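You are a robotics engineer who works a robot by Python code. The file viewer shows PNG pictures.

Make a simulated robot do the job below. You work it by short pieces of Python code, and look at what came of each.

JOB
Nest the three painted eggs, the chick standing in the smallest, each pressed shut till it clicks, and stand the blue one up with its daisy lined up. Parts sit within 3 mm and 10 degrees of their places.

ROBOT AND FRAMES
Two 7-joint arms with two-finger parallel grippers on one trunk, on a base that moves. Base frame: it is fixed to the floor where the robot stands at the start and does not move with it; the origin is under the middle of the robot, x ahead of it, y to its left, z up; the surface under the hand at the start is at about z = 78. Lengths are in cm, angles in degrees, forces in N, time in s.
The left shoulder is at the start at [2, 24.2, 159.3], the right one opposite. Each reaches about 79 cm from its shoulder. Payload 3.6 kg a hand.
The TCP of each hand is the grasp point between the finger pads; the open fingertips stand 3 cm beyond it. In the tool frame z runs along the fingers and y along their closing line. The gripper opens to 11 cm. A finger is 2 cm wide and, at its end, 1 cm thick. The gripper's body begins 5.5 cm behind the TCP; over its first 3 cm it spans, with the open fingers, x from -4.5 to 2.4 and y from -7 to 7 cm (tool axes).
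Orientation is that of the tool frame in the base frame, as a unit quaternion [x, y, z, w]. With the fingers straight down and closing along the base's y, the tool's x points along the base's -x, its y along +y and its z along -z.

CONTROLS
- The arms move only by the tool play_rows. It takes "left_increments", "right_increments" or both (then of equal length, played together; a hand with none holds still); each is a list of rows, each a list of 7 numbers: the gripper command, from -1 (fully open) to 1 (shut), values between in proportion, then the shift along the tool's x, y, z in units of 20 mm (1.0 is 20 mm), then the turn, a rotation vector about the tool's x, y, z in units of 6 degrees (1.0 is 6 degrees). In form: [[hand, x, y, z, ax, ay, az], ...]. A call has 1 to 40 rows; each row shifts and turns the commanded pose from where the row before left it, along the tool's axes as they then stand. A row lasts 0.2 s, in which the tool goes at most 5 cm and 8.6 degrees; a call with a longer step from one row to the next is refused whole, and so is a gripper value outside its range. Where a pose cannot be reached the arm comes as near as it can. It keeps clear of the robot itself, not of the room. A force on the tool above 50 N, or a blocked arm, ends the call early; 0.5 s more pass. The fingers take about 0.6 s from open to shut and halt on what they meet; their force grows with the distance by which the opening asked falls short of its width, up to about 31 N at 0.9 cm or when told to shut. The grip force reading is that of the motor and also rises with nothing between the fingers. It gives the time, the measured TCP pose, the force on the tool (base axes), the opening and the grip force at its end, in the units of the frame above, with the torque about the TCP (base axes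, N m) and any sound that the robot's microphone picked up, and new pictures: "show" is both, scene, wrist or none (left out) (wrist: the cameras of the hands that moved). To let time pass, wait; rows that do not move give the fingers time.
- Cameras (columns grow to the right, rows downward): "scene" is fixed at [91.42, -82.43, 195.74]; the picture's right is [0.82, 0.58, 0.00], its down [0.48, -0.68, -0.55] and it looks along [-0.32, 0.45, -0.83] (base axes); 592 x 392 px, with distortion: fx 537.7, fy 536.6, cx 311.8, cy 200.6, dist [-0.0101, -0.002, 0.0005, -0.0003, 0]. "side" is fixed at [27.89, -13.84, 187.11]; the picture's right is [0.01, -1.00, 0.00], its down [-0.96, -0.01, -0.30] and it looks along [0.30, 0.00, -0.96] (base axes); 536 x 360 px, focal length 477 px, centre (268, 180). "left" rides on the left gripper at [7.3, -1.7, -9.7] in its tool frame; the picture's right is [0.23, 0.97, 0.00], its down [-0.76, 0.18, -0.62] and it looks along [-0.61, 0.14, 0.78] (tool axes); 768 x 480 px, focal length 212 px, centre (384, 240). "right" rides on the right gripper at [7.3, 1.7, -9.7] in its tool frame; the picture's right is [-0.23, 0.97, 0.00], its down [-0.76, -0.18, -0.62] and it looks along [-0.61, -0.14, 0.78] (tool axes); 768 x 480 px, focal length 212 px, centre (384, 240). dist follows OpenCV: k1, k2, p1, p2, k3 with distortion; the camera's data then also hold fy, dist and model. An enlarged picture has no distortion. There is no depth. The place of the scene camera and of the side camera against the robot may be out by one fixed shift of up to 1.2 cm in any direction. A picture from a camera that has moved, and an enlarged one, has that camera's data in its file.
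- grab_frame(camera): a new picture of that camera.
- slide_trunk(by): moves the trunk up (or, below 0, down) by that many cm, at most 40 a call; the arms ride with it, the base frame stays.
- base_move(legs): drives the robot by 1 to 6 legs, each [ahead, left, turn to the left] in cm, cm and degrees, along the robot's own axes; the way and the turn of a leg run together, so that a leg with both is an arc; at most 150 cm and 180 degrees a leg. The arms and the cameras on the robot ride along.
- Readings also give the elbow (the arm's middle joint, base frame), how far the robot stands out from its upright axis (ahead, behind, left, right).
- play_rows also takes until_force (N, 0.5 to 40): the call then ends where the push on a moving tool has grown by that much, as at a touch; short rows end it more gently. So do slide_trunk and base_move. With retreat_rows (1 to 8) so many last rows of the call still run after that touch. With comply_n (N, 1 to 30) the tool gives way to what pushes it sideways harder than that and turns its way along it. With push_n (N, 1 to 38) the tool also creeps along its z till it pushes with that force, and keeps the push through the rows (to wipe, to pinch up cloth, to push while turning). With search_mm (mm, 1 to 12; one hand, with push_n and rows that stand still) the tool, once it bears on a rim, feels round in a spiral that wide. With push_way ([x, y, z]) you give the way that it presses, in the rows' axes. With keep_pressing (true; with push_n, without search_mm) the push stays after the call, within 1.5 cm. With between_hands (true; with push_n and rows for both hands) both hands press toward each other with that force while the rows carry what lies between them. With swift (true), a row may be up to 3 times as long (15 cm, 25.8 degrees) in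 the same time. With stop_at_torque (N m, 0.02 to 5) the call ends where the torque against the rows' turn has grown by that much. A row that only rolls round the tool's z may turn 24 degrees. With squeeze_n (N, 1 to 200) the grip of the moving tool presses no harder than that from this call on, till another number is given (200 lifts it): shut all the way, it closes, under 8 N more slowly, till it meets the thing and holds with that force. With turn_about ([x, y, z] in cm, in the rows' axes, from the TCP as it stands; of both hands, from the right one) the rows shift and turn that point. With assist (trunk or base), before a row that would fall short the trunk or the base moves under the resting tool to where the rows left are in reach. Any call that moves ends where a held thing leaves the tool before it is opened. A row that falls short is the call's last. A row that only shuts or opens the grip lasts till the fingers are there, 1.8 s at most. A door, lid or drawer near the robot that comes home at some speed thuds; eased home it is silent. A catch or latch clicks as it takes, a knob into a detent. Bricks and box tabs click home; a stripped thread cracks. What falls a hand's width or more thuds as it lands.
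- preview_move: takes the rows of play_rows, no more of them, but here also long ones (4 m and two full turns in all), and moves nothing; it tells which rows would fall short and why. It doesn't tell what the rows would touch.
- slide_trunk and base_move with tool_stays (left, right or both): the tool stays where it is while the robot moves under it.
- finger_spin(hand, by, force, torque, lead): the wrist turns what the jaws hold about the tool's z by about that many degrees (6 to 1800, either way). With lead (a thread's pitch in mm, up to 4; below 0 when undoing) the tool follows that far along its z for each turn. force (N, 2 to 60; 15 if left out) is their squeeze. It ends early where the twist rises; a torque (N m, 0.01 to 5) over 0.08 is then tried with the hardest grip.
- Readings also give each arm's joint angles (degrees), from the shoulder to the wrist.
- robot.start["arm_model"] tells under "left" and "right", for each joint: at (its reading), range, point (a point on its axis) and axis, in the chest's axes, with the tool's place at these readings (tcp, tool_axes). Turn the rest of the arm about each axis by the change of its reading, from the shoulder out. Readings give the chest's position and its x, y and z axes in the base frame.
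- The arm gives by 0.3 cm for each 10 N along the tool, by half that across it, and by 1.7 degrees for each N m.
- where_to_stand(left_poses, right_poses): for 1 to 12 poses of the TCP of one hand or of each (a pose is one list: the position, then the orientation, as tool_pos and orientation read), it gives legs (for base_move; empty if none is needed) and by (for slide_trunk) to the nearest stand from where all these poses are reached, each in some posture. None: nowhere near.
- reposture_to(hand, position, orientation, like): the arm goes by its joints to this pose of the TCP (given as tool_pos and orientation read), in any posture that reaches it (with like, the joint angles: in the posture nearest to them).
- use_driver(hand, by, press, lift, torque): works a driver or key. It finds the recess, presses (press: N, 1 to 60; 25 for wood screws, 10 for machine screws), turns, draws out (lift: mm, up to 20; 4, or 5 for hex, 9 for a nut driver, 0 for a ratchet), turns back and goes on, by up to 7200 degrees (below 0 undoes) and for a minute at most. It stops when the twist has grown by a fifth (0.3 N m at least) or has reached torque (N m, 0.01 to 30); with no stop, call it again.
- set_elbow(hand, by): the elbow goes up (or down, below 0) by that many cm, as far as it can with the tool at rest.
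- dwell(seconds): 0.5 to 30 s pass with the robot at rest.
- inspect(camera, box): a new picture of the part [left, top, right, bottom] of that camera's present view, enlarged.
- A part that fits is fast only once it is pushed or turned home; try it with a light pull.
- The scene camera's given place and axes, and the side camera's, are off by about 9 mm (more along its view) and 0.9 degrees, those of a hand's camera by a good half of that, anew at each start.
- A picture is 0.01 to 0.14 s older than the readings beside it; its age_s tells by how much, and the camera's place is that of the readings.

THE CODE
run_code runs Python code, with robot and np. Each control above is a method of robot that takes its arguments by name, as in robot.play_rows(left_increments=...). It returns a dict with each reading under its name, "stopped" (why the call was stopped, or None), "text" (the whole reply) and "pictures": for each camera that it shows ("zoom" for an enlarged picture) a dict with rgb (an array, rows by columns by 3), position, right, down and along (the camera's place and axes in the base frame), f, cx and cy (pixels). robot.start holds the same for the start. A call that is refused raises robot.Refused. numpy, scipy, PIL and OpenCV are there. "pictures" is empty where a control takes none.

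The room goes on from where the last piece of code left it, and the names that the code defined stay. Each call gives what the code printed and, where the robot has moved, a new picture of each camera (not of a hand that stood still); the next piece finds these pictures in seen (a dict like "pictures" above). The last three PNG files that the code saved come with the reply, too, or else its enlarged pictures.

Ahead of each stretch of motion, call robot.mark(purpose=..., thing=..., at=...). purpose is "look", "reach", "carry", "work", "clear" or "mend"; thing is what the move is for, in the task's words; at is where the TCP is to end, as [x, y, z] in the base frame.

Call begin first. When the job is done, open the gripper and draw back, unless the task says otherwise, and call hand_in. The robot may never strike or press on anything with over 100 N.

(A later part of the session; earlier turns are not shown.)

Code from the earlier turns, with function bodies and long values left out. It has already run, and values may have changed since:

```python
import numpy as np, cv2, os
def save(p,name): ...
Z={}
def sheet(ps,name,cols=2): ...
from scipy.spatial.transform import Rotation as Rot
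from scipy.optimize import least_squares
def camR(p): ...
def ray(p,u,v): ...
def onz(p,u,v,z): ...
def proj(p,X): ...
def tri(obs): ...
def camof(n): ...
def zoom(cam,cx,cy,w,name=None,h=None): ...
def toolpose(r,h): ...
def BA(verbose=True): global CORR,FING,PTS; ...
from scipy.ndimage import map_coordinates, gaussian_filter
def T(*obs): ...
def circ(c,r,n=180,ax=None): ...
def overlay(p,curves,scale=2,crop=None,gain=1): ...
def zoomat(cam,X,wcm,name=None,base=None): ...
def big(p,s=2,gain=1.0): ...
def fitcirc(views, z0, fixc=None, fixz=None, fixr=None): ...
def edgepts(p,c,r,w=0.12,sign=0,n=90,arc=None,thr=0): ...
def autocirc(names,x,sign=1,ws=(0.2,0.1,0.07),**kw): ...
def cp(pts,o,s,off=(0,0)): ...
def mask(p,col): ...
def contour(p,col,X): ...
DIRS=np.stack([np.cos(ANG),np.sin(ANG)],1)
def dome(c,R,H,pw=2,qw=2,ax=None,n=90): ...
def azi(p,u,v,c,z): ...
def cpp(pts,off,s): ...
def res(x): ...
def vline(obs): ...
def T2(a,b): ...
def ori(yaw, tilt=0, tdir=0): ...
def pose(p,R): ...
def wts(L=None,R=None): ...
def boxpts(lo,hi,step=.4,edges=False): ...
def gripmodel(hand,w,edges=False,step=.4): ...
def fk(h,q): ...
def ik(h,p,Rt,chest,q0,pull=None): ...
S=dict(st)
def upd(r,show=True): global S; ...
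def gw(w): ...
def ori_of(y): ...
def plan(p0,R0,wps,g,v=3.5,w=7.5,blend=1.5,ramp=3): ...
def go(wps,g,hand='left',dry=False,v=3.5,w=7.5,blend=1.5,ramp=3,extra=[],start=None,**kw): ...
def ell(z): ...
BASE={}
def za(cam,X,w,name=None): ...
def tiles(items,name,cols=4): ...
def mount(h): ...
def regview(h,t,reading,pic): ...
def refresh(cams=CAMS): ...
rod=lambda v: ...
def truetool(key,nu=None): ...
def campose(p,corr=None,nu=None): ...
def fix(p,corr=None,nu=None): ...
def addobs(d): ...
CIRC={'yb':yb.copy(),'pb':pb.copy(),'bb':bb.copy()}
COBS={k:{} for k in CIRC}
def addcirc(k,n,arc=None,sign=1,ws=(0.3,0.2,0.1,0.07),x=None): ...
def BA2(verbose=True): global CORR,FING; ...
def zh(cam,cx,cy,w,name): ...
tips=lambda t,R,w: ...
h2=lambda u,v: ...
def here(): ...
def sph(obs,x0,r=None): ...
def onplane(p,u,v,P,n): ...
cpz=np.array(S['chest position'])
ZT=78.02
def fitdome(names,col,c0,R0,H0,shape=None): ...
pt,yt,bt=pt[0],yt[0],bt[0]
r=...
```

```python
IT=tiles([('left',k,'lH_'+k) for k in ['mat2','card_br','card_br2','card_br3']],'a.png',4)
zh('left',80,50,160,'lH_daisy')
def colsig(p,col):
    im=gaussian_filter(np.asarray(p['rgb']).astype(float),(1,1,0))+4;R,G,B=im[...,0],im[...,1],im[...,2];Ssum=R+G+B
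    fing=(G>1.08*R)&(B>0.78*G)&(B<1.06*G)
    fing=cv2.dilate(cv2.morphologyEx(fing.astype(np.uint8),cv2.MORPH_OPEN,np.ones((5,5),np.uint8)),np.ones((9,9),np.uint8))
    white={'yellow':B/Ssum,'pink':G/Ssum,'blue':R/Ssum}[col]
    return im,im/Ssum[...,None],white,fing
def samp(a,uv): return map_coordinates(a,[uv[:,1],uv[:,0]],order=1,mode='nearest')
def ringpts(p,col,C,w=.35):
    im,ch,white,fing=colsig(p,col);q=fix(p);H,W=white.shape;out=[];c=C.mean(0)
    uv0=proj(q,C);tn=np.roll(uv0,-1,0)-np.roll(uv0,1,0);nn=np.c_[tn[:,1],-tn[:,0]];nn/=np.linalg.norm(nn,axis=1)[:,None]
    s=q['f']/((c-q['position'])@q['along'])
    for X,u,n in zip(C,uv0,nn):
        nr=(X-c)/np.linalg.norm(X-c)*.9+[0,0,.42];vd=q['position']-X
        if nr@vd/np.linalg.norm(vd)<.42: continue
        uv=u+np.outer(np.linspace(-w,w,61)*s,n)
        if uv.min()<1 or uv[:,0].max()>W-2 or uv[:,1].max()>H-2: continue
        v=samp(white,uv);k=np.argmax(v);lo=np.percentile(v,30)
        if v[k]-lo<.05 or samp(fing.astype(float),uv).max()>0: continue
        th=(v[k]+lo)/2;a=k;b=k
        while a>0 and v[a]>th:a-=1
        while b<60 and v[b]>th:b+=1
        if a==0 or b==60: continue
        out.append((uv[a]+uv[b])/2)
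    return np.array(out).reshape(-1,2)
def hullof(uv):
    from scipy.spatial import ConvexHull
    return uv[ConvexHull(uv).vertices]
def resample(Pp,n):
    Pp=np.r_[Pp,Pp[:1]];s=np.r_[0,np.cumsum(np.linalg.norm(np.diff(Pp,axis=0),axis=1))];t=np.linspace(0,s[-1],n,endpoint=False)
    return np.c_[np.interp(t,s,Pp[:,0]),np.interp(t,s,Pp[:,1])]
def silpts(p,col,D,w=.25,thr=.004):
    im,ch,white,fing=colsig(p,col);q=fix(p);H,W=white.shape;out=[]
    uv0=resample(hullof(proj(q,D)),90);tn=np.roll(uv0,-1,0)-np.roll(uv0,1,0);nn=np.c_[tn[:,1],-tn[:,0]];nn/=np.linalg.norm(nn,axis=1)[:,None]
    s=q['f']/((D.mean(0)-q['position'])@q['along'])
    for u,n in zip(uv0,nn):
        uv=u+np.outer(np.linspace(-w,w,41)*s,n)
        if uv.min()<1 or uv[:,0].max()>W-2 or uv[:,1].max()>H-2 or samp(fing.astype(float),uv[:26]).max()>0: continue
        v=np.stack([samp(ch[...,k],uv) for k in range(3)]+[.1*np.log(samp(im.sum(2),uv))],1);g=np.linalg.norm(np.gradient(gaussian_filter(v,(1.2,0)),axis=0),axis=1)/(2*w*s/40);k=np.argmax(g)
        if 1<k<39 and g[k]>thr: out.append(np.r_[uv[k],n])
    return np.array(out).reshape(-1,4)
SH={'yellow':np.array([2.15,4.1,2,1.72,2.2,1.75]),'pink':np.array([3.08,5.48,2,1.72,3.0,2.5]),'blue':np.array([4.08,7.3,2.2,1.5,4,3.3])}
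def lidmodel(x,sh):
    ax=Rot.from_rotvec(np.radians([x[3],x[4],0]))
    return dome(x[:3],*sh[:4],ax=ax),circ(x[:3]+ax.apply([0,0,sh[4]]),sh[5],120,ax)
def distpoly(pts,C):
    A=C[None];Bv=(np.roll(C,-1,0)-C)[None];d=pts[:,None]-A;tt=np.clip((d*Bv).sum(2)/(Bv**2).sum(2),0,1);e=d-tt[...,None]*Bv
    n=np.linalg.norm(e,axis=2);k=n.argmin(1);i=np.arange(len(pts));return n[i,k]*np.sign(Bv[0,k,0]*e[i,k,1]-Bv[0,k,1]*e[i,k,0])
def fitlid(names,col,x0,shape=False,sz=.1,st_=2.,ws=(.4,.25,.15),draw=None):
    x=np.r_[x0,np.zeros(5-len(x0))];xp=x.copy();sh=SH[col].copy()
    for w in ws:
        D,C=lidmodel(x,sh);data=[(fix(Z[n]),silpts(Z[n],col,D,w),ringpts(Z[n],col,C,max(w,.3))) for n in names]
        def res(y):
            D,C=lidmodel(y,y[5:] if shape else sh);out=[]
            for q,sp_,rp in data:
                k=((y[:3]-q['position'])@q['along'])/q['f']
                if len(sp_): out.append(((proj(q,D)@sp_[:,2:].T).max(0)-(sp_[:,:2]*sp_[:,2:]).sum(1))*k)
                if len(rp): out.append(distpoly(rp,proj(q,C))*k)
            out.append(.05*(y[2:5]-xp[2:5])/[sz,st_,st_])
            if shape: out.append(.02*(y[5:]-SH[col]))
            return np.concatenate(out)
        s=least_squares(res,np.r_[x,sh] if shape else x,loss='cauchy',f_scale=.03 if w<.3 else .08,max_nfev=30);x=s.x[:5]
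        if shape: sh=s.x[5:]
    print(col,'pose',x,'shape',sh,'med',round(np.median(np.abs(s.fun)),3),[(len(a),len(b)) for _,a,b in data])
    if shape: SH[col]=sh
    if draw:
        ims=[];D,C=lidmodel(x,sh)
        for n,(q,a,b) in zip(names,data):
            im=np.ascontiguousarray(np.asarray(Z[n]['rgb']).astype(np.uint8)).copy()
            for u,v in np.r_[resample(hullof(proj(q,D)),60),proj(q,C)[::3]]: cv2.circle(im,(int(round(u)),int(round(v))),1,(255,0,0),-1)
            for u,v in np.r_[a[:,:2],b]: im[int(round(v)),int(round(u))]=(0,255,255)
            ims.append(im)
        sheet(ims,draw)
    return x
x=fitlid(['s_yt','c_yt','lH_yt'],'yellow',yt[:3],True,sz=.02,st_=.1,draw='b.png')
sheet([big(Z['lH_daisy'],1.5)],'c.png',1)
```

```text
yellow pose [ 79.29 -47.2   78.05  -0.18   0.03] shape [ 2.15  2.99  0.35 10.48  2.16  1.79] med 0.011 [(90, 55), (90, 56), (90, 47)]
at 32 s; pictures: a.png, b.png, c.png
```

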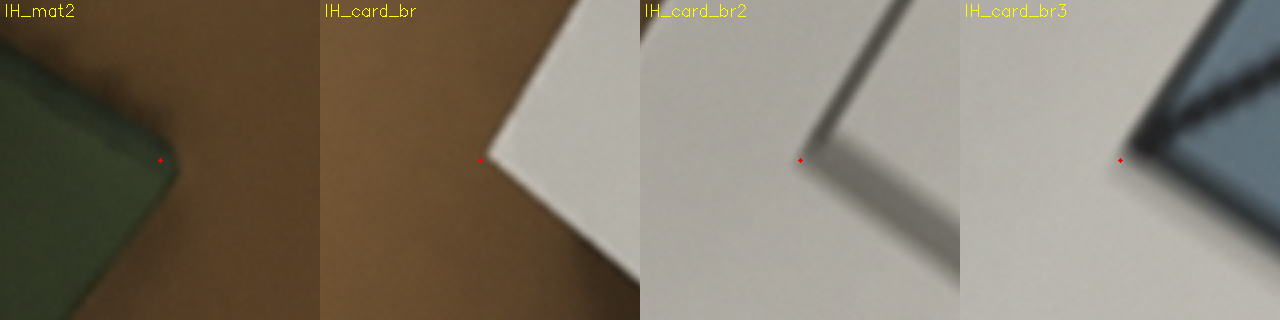

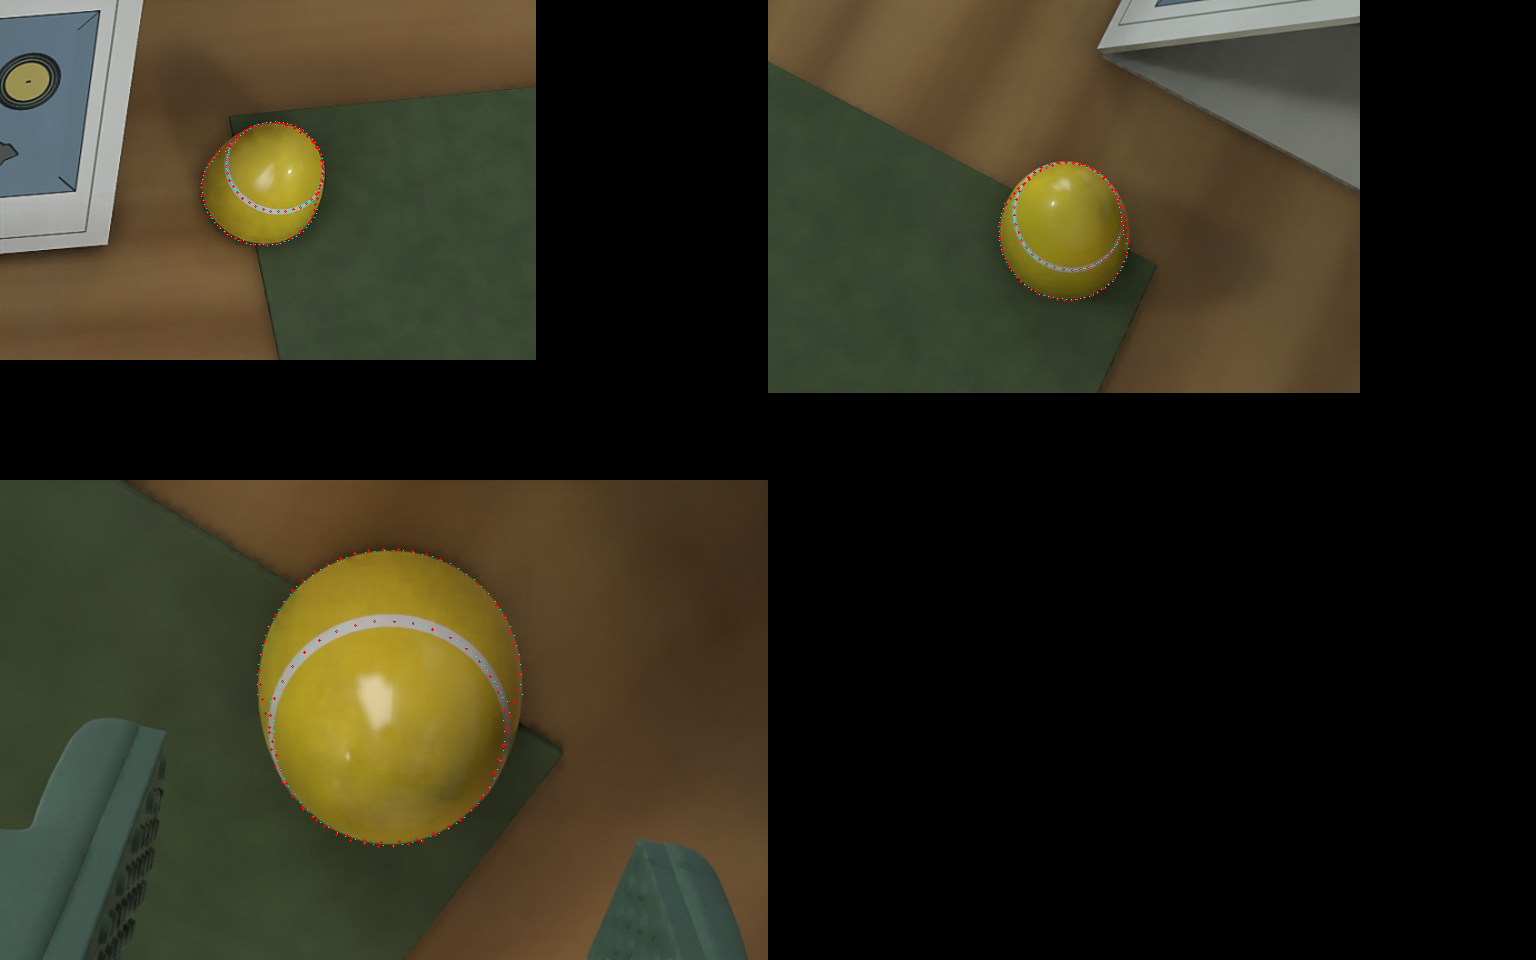

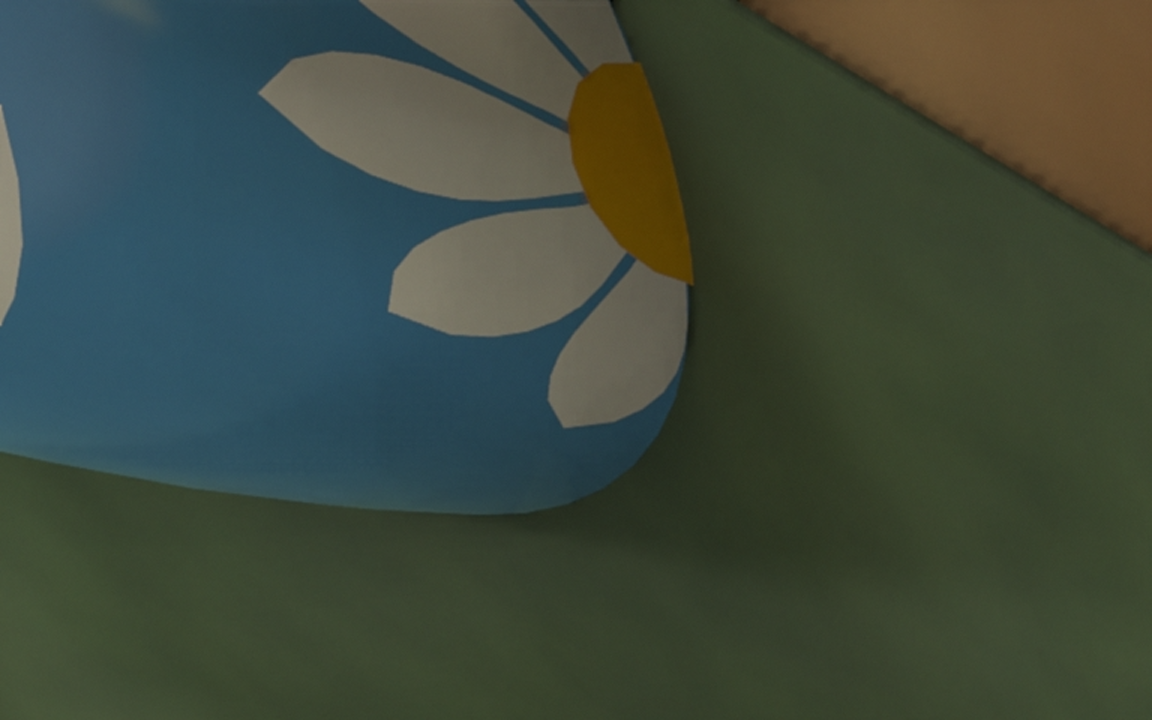

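```python
addobs({'lH_mat2':(178,174),'lH_card_br':(487,154),'lH_card_br2':(818,150),'lH_card_br3':(1140,147)})
BA2(False)
import inspect as _i
SH['yellow']=np.array([2.15,3.87,2,2,2.16,1.79])
x=fitlid(['s_yt','c_yt','lH_yt'],'yellow',yt[:3],sz=.02,st_=.1)
x1=fitlid(['lH_yt'],'yellow',x[:3],sz=.01,st_=.05)
t,R=here();print(t,R.inv().apply(x1[:3]-t))
tg=np.r_[x1[:2],82.4]
r=go([(tg,-65)],gw(5.8),v=1.6,ramp=3,start=(t,R),extra=[[1,0,0,0,0,0,0]],squeeze_n=22)
refresh()
t,R=here();G_yt=(t,R)
za('left',yt[:3]+[0,0,1.5],12,'lI_yt');za('scene',yt[:3]+[0,0,2],14,'cI');za('side',yt[:3]+[0,0,2],14,'sI')
def intool(x):
    t,R=here();ax=Rot.from_rotvec(np.radians([x[3],x[4],0]));a=R.inv().apply(ax.apply([0,0,-1]))
    print('in tool',R.inv().apply(x[:3]-t),'axis lean deg',np.degrees(a[:2]));return R.inv().apply(x[:3]-t),a
x=fitlid(['lI_yt','cI','sI'],'yellow',x[:3],draw='a.png');intool(x)
```

```text
yellow pose [ 79.3  -47.21  78.06  -0.47   0.05] shape [2.15 3.87 2.   2.   2.16 1.79] med 0.01 [(90, 54), (90, 56), (90, 47)]
yellow pose [ 79.29 -47.19  78.05  -0.01  -0.  ] shape [2.15 3.87 2.   2.   2.16 1.79] med 0.008 [(90, 47)]
[ 79.37 -47.15  86.59] [-0.01 -0.06  8.54]
7 rows; every row is in reach
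time_s: 34.4
left_tool_pos: [79.3, -47.11, 82.39]
left_orientation: [0.539, 0.842, 0.001, 0.003]
left_force: [0.8, 0.4, 1.5]
left_wrist_torque: [-0.03, 0.04, 0.01]
left_gripper_width: 3.91
left_gripper_force: 20.3
left_joint angles: [51.6, 16.4, -40.2, 66.9, 76.9, -117.8, 27.0]
left_elbow: [60.17, -25.1, 100.88]
right_tool_pos: [32.37, -96.72, 94.08]
left joints allow a turn about the tool's z of: [200.0, -180.0]
trunk travel left (down, up): [-32.6, 43.8]
robot x, y, heading: [20.0, -41.03, -24.9]
chest position: [24.63, -43.05, 121.15]
yellow pose [ 79.3  -47.2   78.1   -0.17  -0.95] shape [2.15 3.87 2.   2.   2.16 1.79] med 0.012 [(73, 42), (42, 0), (22, 24)]
in tool [-0.    0.    4.32] axis lean deg [-0.35  0.56]
at 34 s; pictures: scene, left, side, a.png
```

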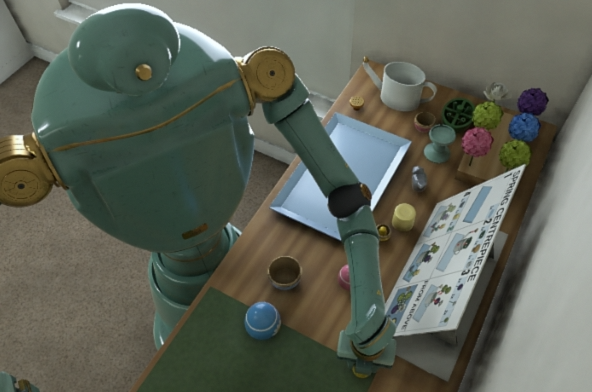

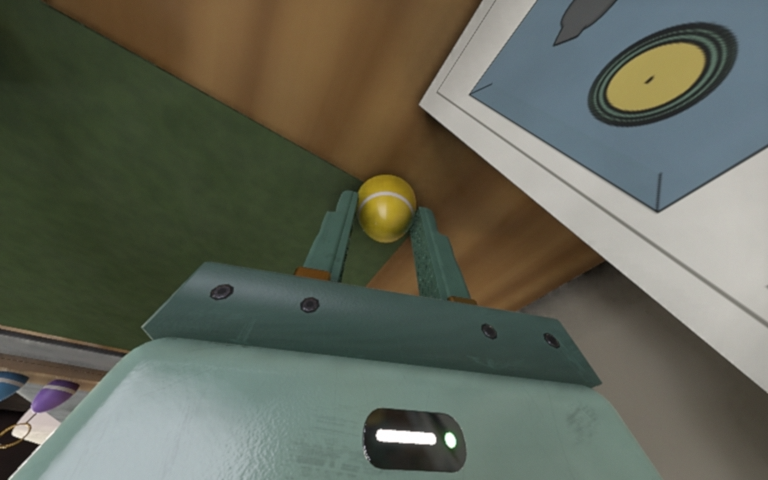

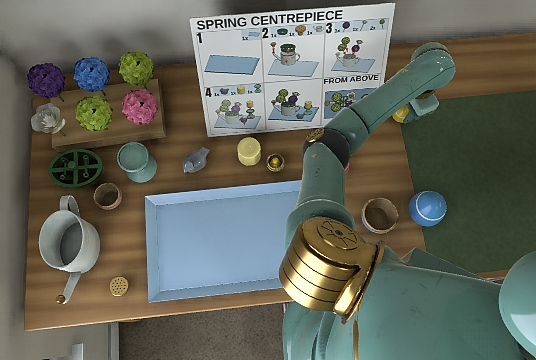

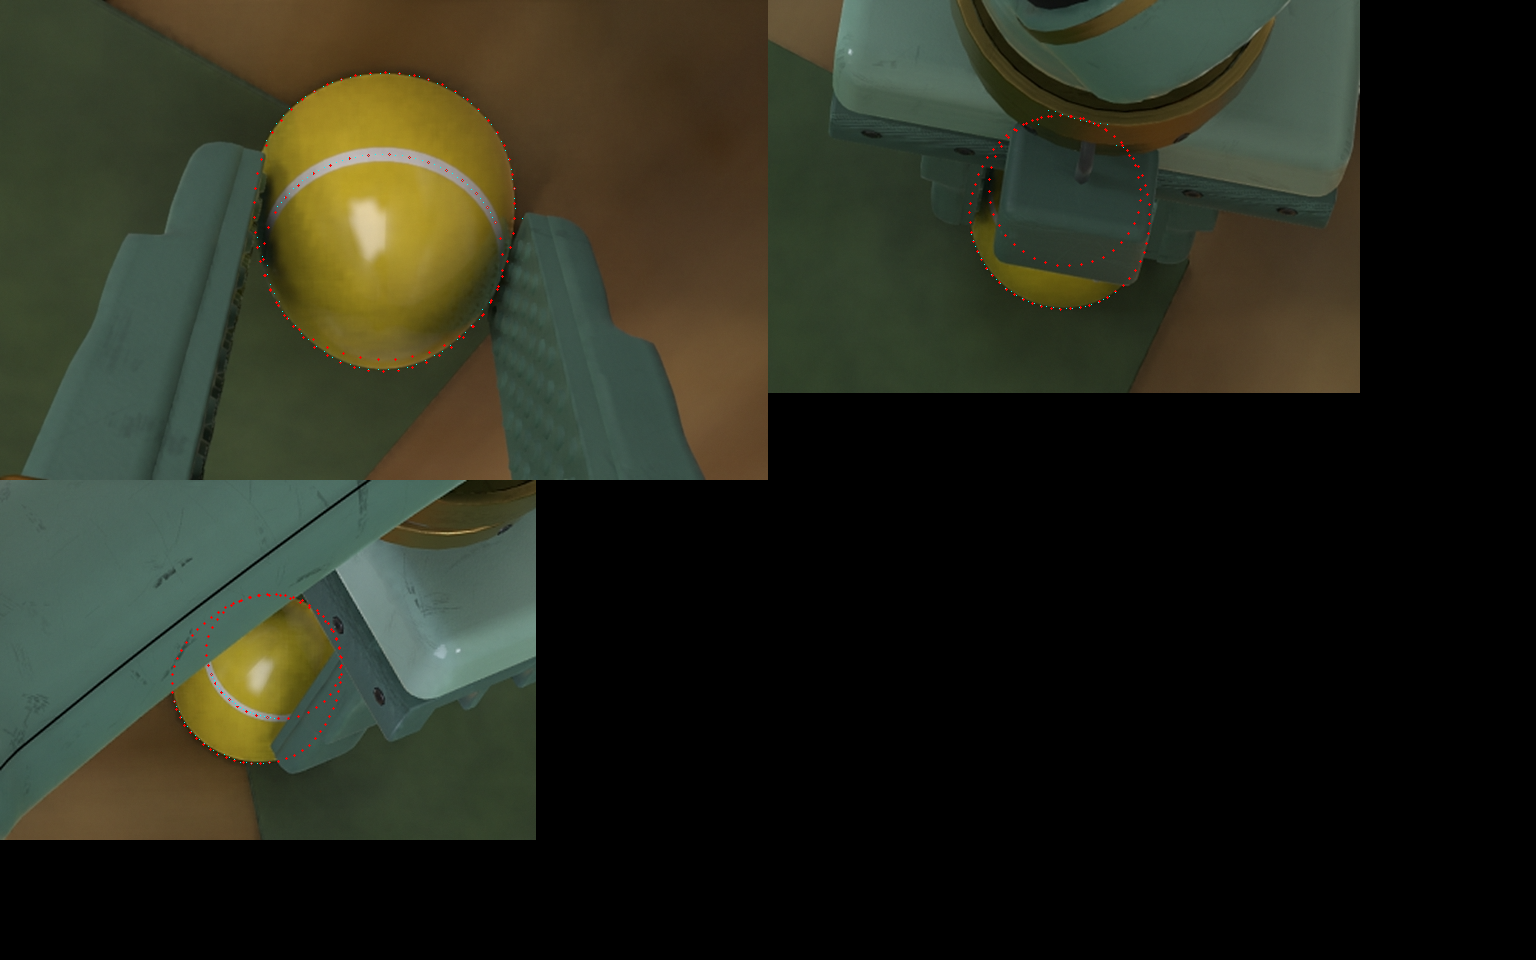

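```python
yb=CIRC['yb'];t,R=here()
robot.mark(purpose='carry',thing='top half of the smallest (yellow) egg',at=[float(yb[0]),float(yb[1]),84.9])
r=go([([t[0]-.3,t[1],88],-63),([74,-41,91],-42),([yb[0],yb[1]-.5,90.5],20),([*yb[:2],86.8],20)],1,v=3.5,w=7.5,ramp=4,start=(t,R))
refresh();t,R=here();X=t+R.apply([0,0,4.32])
za('left',X,14,'lJ');za('scene',X,14,'cJ');za('side',X,14,'sJ')
x=fitlid(['lJ','cJ','sJ'],'yellow',X,draw='a.png');intool(x)
sheet([overlay(Z[n],[circ(yb[:3],yb[3],60)],1) for n in('lJ','cJ')],'b.png')
```

```text
18 rows; every row is in reach
time_s: 38.4
left_tool_pos: [65.24, -15.99, 86.84]
left_orientation: [-0.173, 0.985, 0.0, -0.003]
left_force: [-0.3, 0.1, -0.5]
left_wrist_torque: [0.03, -0.01, -0.04]
left_gripper_width: 3.89
left_gripper_force: 20.5
left_joint angles: [-12.5, 92.4, -14.6, 124.5, 91.1, -71.9, 104.4]
left_elbow: [52.46, 5.13, 120.72]
right_tool_pos: [32.36, -96.64, 94.04]
left joints allow a turn about the tool's z of: [270.0, -60.0]
trunk travel left (down, up): [-32.6, 43.8]
robot x, y, heading: [20.0, -41.03, -24.9]
chest position: [24.44, -42.88, 121.39]
yellow pose [ 65.18 -16.02  82.56  -0.07   0.74] shape [2.15 3.87 2.   2.   2.16 1.79] med 0.023 [(79, 39), (30, 5), (34, 40)]
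in tool [ 0.07 -0.02  4.3 ] axis lean deg [0.34 0.14]
at 38 s; pictures: scene, left, side, a.png, b.png
```

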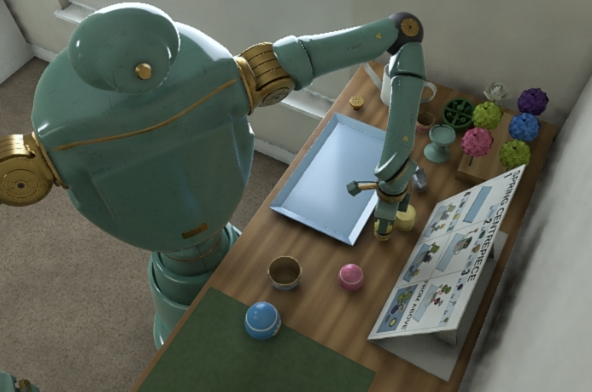

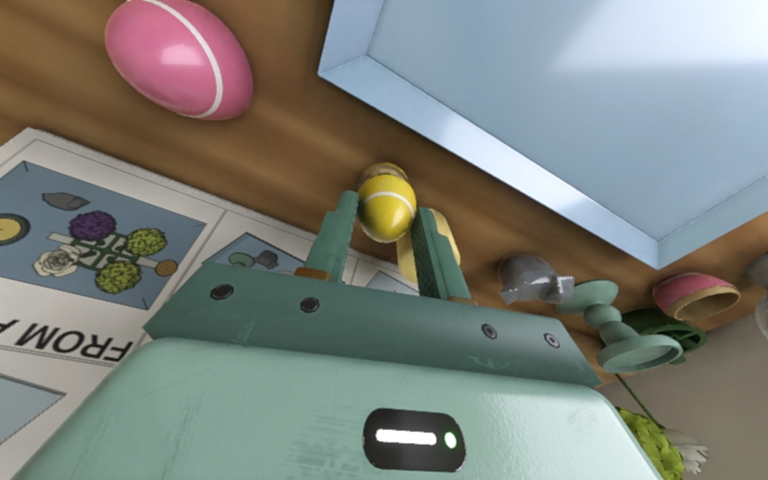

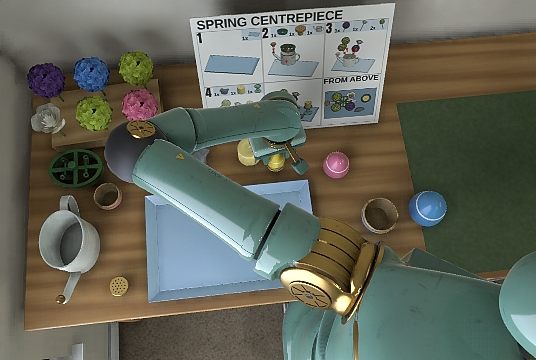

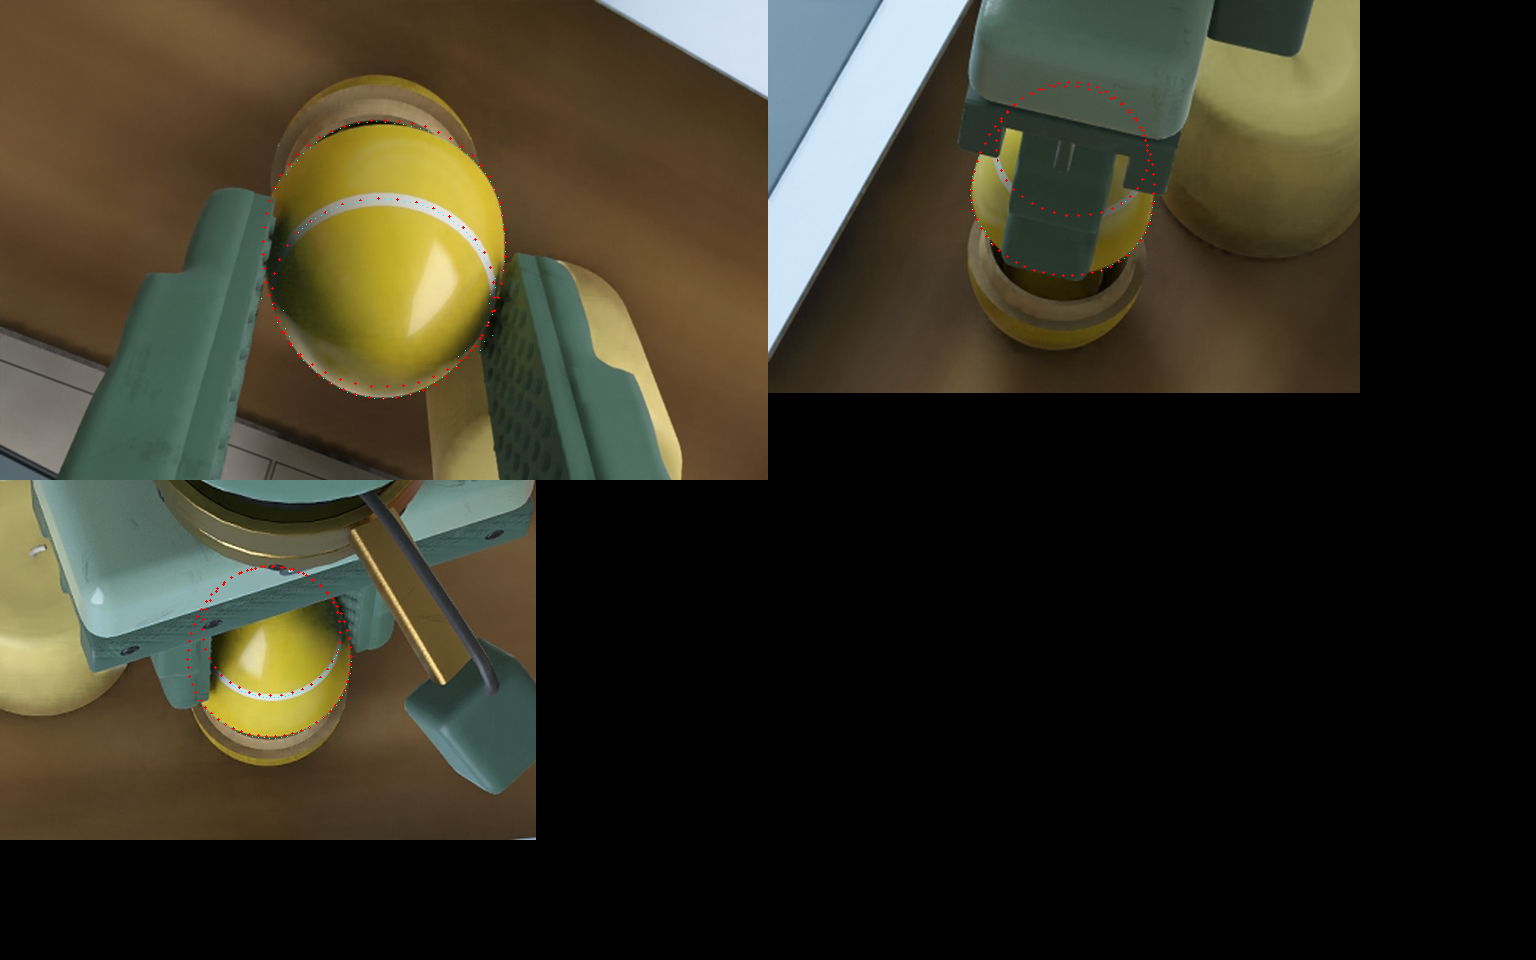

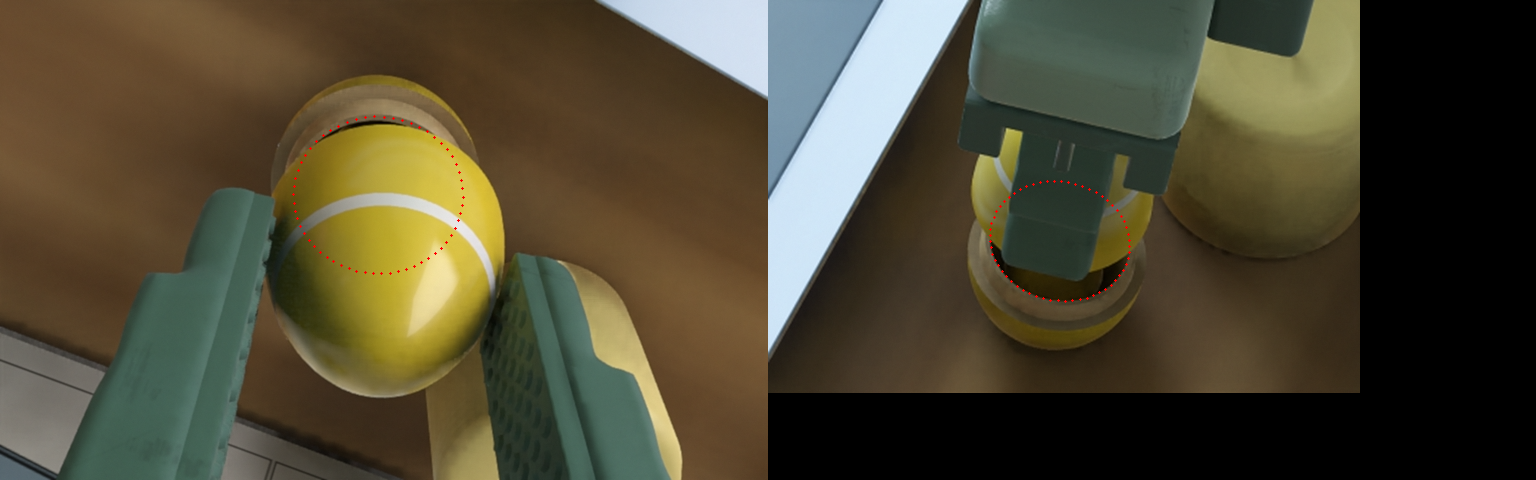

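```python
IT=tiles([('left',k,'lJ_'+k) for k in ['ti1','to1','ti2','to2','card_br','card_br2','card_br3']],'a.png',4)
za('left',CIRC['pb'][:3],22,'lJ_pb');addcirc('pb','lJ_pb',ws=(.5,.3,.2,.1,.07))
for n in('lG_yb','cG','sG'):
    print(n,autocirc([n],yb,fixz=yb[2]))
za('left',yb[:3],8,'lJ_yb');sheet([overlay(Z['lJ_yb'],[circ(yb[:3],yb[3],60),circ(yb[:3]-[0,0,.6],2.15,60)],1.5)],'b.png',1)
```

```text
pb lJ_pb [56.2  22.18 81.68  2.61] 78 0.022
lG_yb (array([ 65.39, -16.04,  80.77,   1.68]), 0.002342305718565733)
cG (array([ 65.37, -16.04,  80.77,   1.68]), 0.011995481762078352)
sG (array([ 65.36, -16.04,  80.77,   1.68]), 0.003507159454829288)
at 38 s; pictures: a.png, b.png
```

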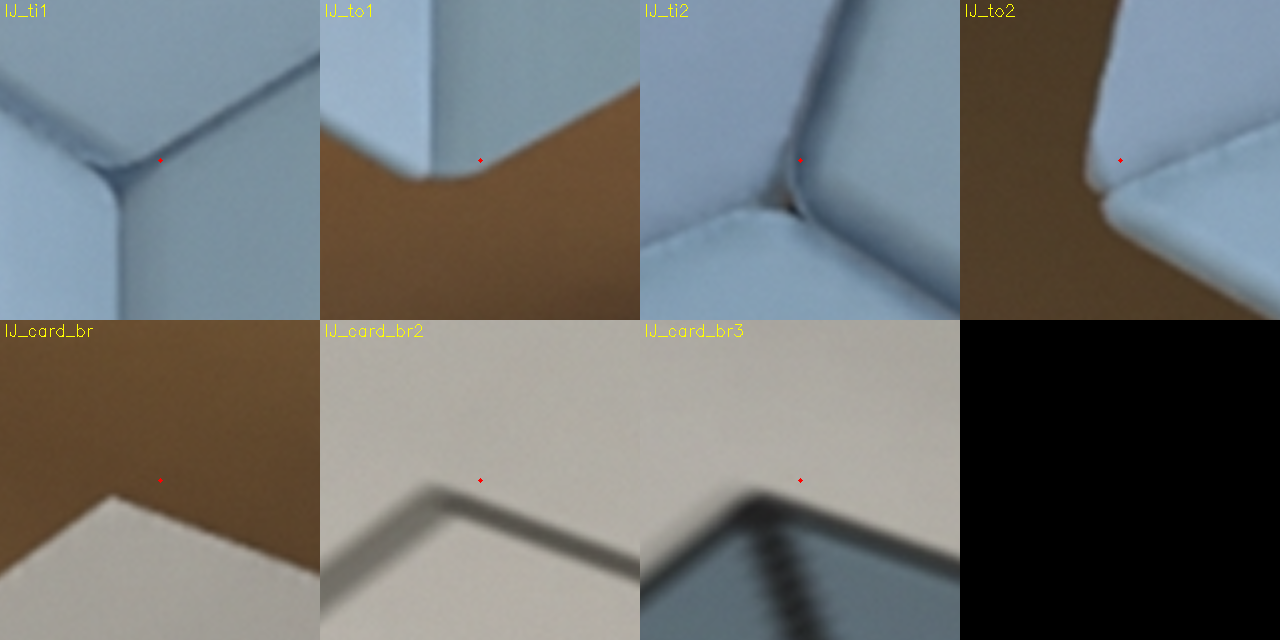

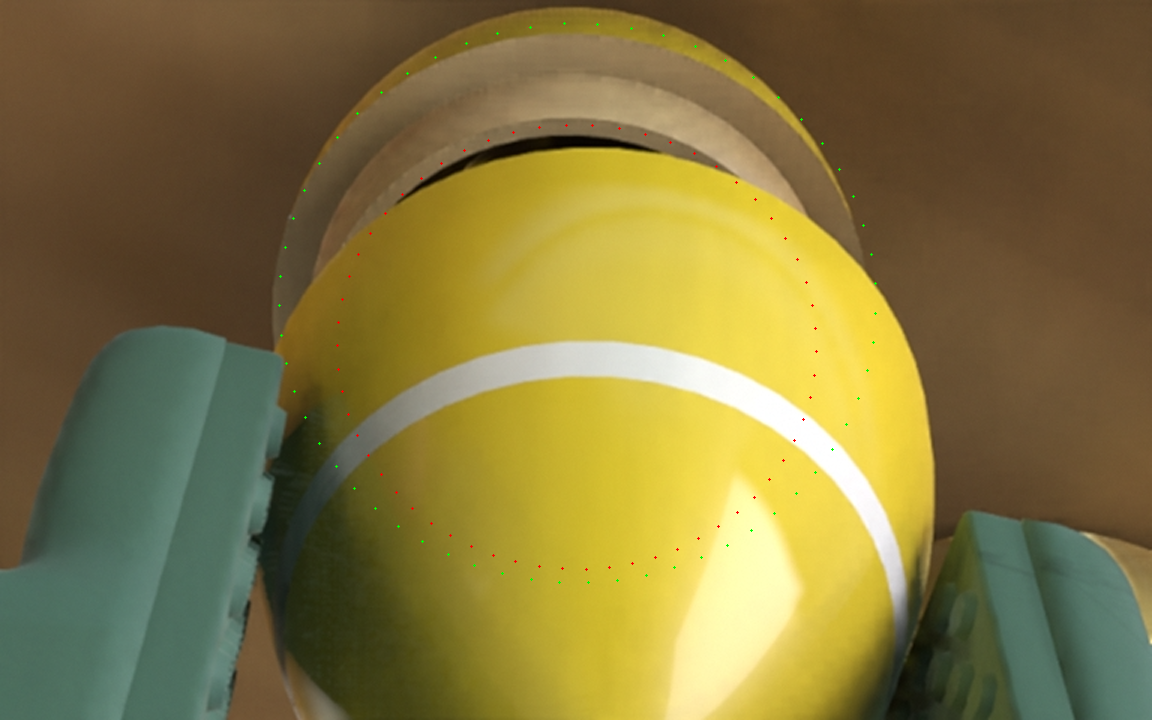

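```python
addobs({'lJ_ti1':(118,176),'lJ_to1':(430,179),'lJ_ti2':(785,197),'lJ_to2':(1097,195),'lJ_card_br':(112,494),'lJ_card_br2':(437,498),'lJ_card_br3':(758,503)})
COBS['pb'].pop('lJ_pb')
BA2();t,R=here();X=t+R.apply([0,0,4.32])
x=fitlid(['lJ','cJ','sJ'],'yellow',X);intool(x);x=fitlid(['lJ'],'yellow',X,sz=.03);intool(x)
print(t,CIRC['yb'],np.degrees((R*ori(20).inv()).as_rotvec()))
print(fitcirc([(Z['lJ_yb'],[(u/1.5,v/1.5) for u,v in [(273,310),(570,34),(330,150),(440,62),(700,58),(800,127),(862,255),(288,220)]])],80.17,fixz=80.17))
```

```text
cost 47.4 fing [0.97 3.   0.09]
scene [ 0.52 -0.16  0.05  0.53 -0.46  0.02] [0.13 0.11 0.1  0.04 0.06 0.04]
side [-0.16  0.21  0.34  0.06  0.54 -0.51] [0.15 0.14 0.08 0.07 0.07 0.04]
left [-0.06 -0.04  0.1   0.47 -0.17 -0.77] [0.02 0.04 0.05 0.07 0.06 0.05]
right [ 0.22  0.33 -0.11  0.4   0.03 -0.13] [0.03 0.04 0.06 0.1  0.08 0.07]
mat1 [ 39.26 -51.69  78.07] [0.04 0.04 0.08]
spout [32.64 26.61 89.5 ] [0.04 0.04 0.07]
head [35.74 32.35 80.47] [0.04 0.06 0.09]
yb [ 65.38 -16.04  80.77   1.68] [0.03 0.02 0.07 0.  ]
pb [56.09 22.27 81.68  2.63] [0.03 0.04 0.07 0.  ]
bb [ 52.67 -39.75  82.6    3.63] [0.03 0.02 0.07 0.  ]
('left', 0.0) [-0.04 -0.07 -0.01 -0.06  0.08 -0.02] read-cam [-0.05 -0.01  0.04]
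('left', 6.6) [ 0.06 -0.01  0.02 -0.05 -0.02  0.  ] read-cam [0.01 0.16 0.03]
('right', 0.0) [ 0.01  0.01 -0.01 -0.01  0.03 -0.02] read-cam [ 0.09  0.05 -0.07]
('right', 6.6) [-0.   -0.01  0.02  0.03 -0.01  0.01] read-cam [ 0.03  0.11 -0.06]
('left', 11.1) [ 0.03  0.04 -0.01 -0.   -0.    0.01] read-cam [ 0.02 -0.03 -0.05]
('left', 18.5) [ 0.03 -0.01  0.03  0.03 -0.02 -0.01] read-cam [ 0.06 -0.11  0.01]
('left', 20.8) [-0.03  0.04  0.    0.   -0.02  0.01] read-cam [ 0.08 -0.01  0.01]
('left', 32.1) [ 0.01 -0.01 -0.02 -0.    0.01 -0.01] read-cam [ 0.24 -0.01 -0.04]
('left', 38.4) [-0.06  0.   -0.02  0.05  0.03  0.05] read-cam [-0.05 -0.03 -0.03]
yellow pose [ 65.18 -15.99  82.49   0.36   0.53] shape [2.15 3.87 2.   2.   2.16 1.79] med 0.008 [(79, 40), (30, 6), (35, 40)]
in tool [ 0.01 -0.02  4.35] axis lean deg [-0.02  0.4 ]
yellow pose [ 65.19 -15.96  82.45   0.69   0.6 ] shape [2.15 3.87 2.   2.   2.16 1.79] med 0.008 [(79, 40)]
in tool [-0.01  0.01  4.39] axis lean deg [-0.07  0.74]
[ 65.21 -15.97  86.84] [ 65.38 -16.04  80.77   1.68] [-0.03  0.41 -0.02]
(array([ 65.38, -16.03,  80.17,   2.16]), 0.011092521323163176)
at 38 s; pictures: none, as the robot has not moved
```

```python
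yb=CIRC['yb'];t,R=here()
r=go([([*yb[:2],81.0+4.35],20)],1,v=.8,ramp=2,start=(t,R))
refresh();t,R=here();X=t+R.apply([0,0,4.35])
za('left',X,12,'lK');za('scene',X,12,'cK');za('side',X,12,'sK')
x=fitlid(['cK','sK'],'yellow',X,sz=.04,st_=.5);intool(x)
x=fitlid(['lK'],'yellow',X,sz=.03);intool(x);print(t)
sheet([overlay(Z[n],[circ(yb[:3]-[0,0,.6],2.15,60),circ([*yb[:2],81],2.15,60)],1) for n in('lK','cK','sK')],'b.png')
IT=tiles([('left',k,'lK_'+k) for k in ['ti1','to1','ti2','to2']],'a.png',4)
```

```text
4 rows; every row is in reach
time_s: 39.5
left_tool_pos: [65.42, -16.05, 85.31]
left_orientation: [-0.178, 0.984, 0.002, 0.001]
left_force: [0.3, 0.2, 0.4]
left_wrist_torque: [0.02, 0.02, 0.06]
left_gripper_width: 3.89
left_gripper_force: 20.2
left_joint angles: [-11.1, 85.0, -14.0, 122.8, 89.2, -78.6, 105.3]
left_elbow: [50.87, 5.43, 117.15]
right_tool_pos: [32.36, -96.65, 94.02]
left joints allow a turn about the tool's z of: [270.0, -60.0]
trunk travel left (down, up): [-32.6, 43.8]
robot x, y, heading: [20.0, -41.03, -24.9]
chest position: [24.44, -42.89, 121.39]
yellow pose [ 65.42 -16.12  81.01   0.    -0.77] shape [2.15 3.87 2.   2.   2.16 1.79] med 0.005 [(28, 3), (35, 40)]
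in tool [ 0.03 -0.08  4.33] axis lean deg [-0.62 -0.5 ]
yellow pose [ 65.46 -16.    80.92   1.23  -0.15] shape [2.15 3.87 2.   2.   2.16 1.79] med 0.008 [(79, 39)]
in tool [-0.06  0.03  4.43] axis lean deg [-0.47  0.86]
[ 65.42 -16.06  85.35]
at 39 s; pictures: scene, left, side, b.png, a.png
```

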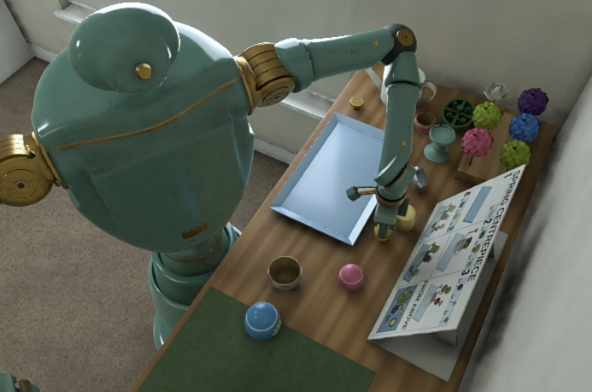

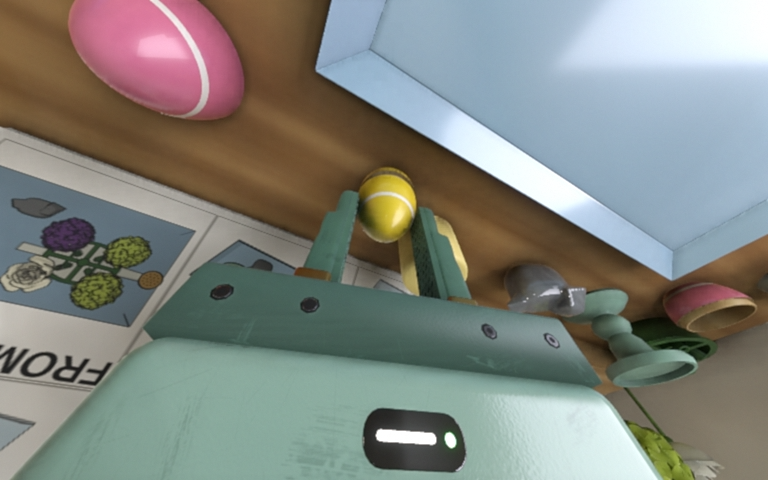

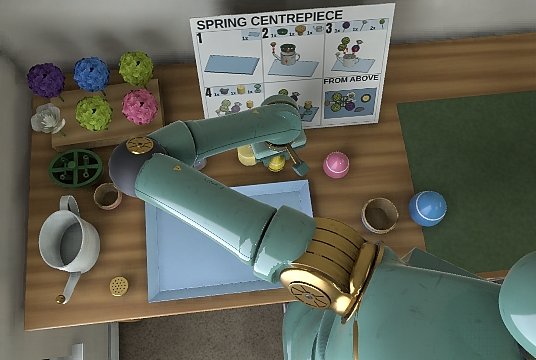

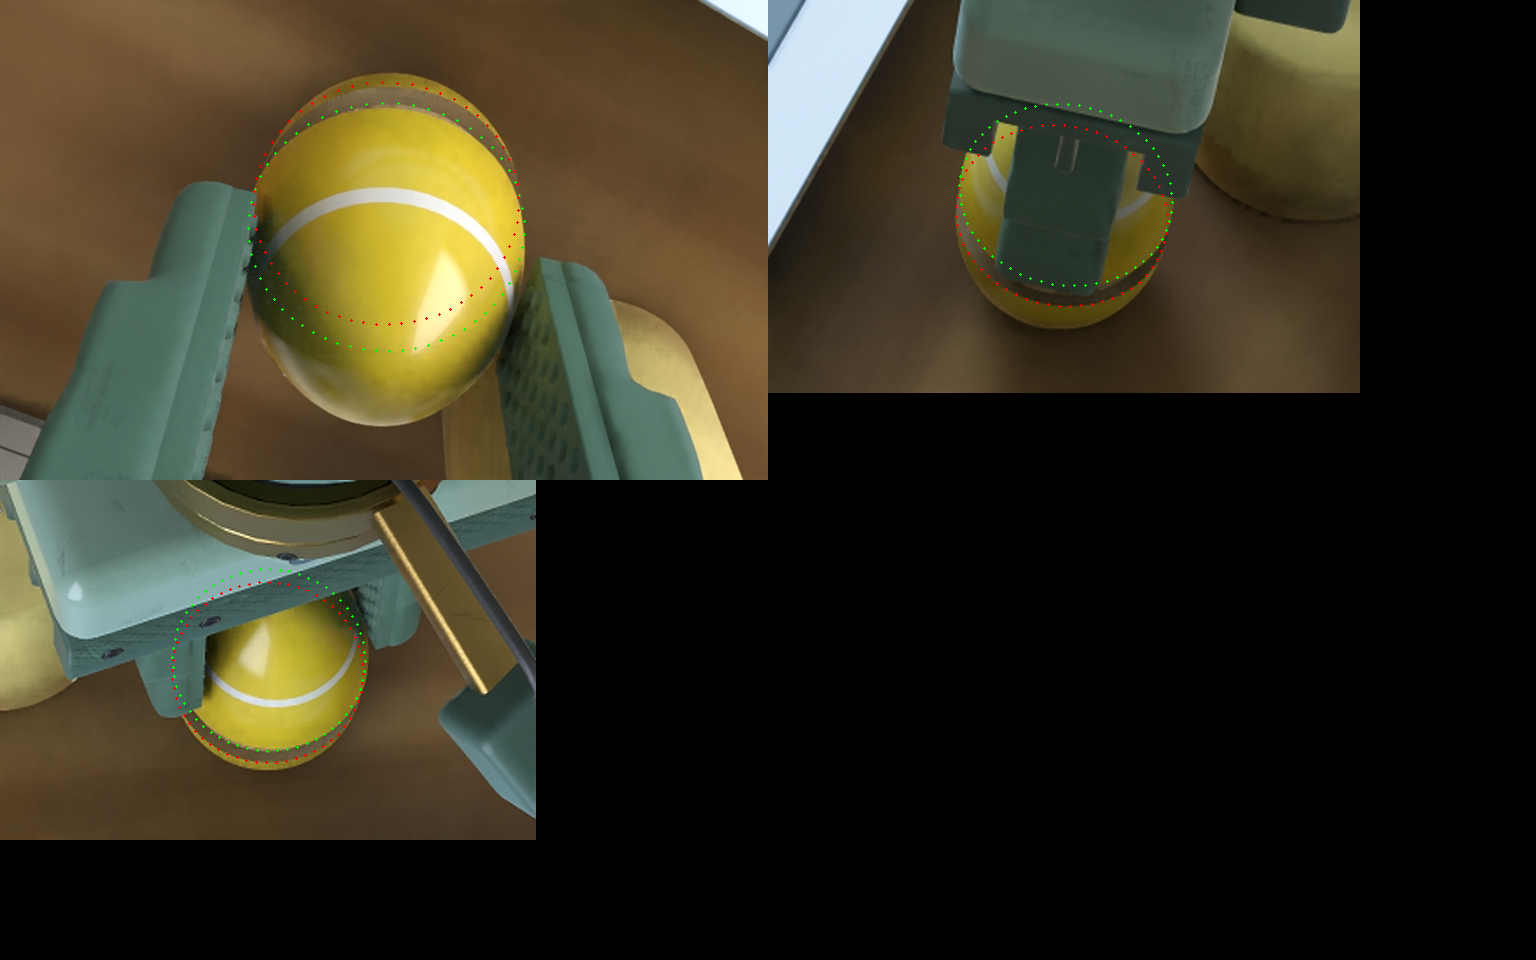

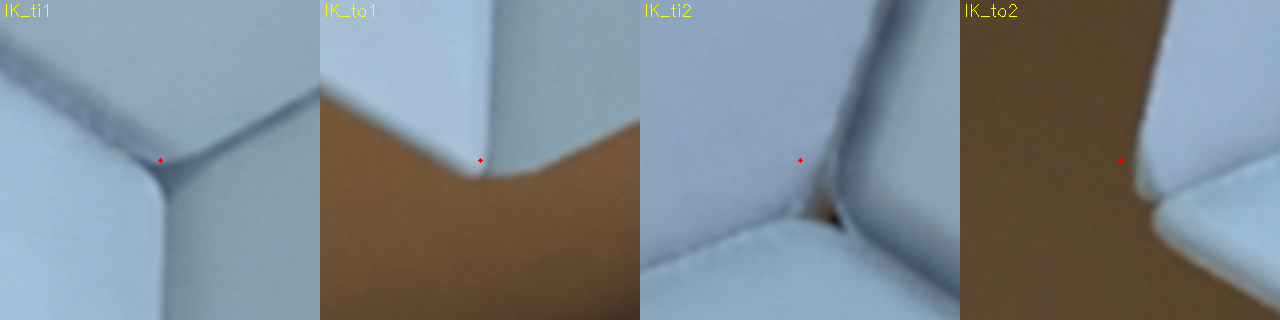

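```python
addobs({'lK_ti1':(164,175),'lK_to1':(486,178),'lK_ti2':(824,210),'lK_to2':(1146,205)})
BA2(False);t,R=here();yb=CIRC['yb'];X=t+R.apply([-.01,0,4.37]);d=R.inv().apply(np.r_[yb[:2]-X[:2],0]);print(X,d)
robot.mark(purpose='work',thing='smallest (yellow) egg, pressed shut',at=[float(yb[0]),float(yb[1]),84.5])
rows=[[1,float(d[0]/2),float(d[1]/2),.075,0,0,0]]+[[1,0,0,.075,0,0,0]]*3+[[1,0,0,.05,0,0,0]]*8
r=upd(robot.play_rows(left_increments=rows,until_force=18))
refresh();t,R=here();X=t+R.apply([0,0,4.35])
za('left',X,12,'lL');za('scene',X,12,'cL');za('side',X,12,'sL')
x=fitlid(['lL','cL','sL'],'yellow',X,sz=.2);intool(x)
sheet([overlay(Z[n],[circ(yb[:3]-[0,0,.6],2.15,30)],1) for n in('lL','cL','sL')],'b.png')
```

```text
[ 65.41 -16.09  80.97] [0.01 0.06 0.  ]
time_s: 42.0
left_tool_pos: [65.41, -16.07, 84.27]
left_orientation: [-0.178, 0.984, 0.002, 0.002]
left_force: [-0.4, 1.2, 12.8]
left_wrist_torque: [0.06, 0.02, 0.01]
left_gripper_width: 3.89
left_gripper_force: 20.9
left_joint angles: [-10.2, 82.3, -14.9, 121.6, 87.7, -79.9, 104.8]
left_elbow: [50.54, 5.38, 115.55]
right_tool_pos: [32.26, -96.7, 94.26]
left joints allow a turn about the tool's z of: [270.0, -60.0]
trunk travel left (down, up): [-32.6, 43.8]
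robot x, y, heading: [20.0, -41.03, -24.9]
chest position: [24.44, -42.94, 121.31]
heard: snap
yellow pose [ 65.26 -16.1   80.06  -0.42   3.48] shape [2.15 3.87 2.   2.   2.16 1.79] med 0.027 [(80, 40), (29, 3), (37, 40)]
in tool [0.2  0.   4.33] axis lean deg [3.62 0.62]
at 42 s; pictures: scene, left, side, b.png
```

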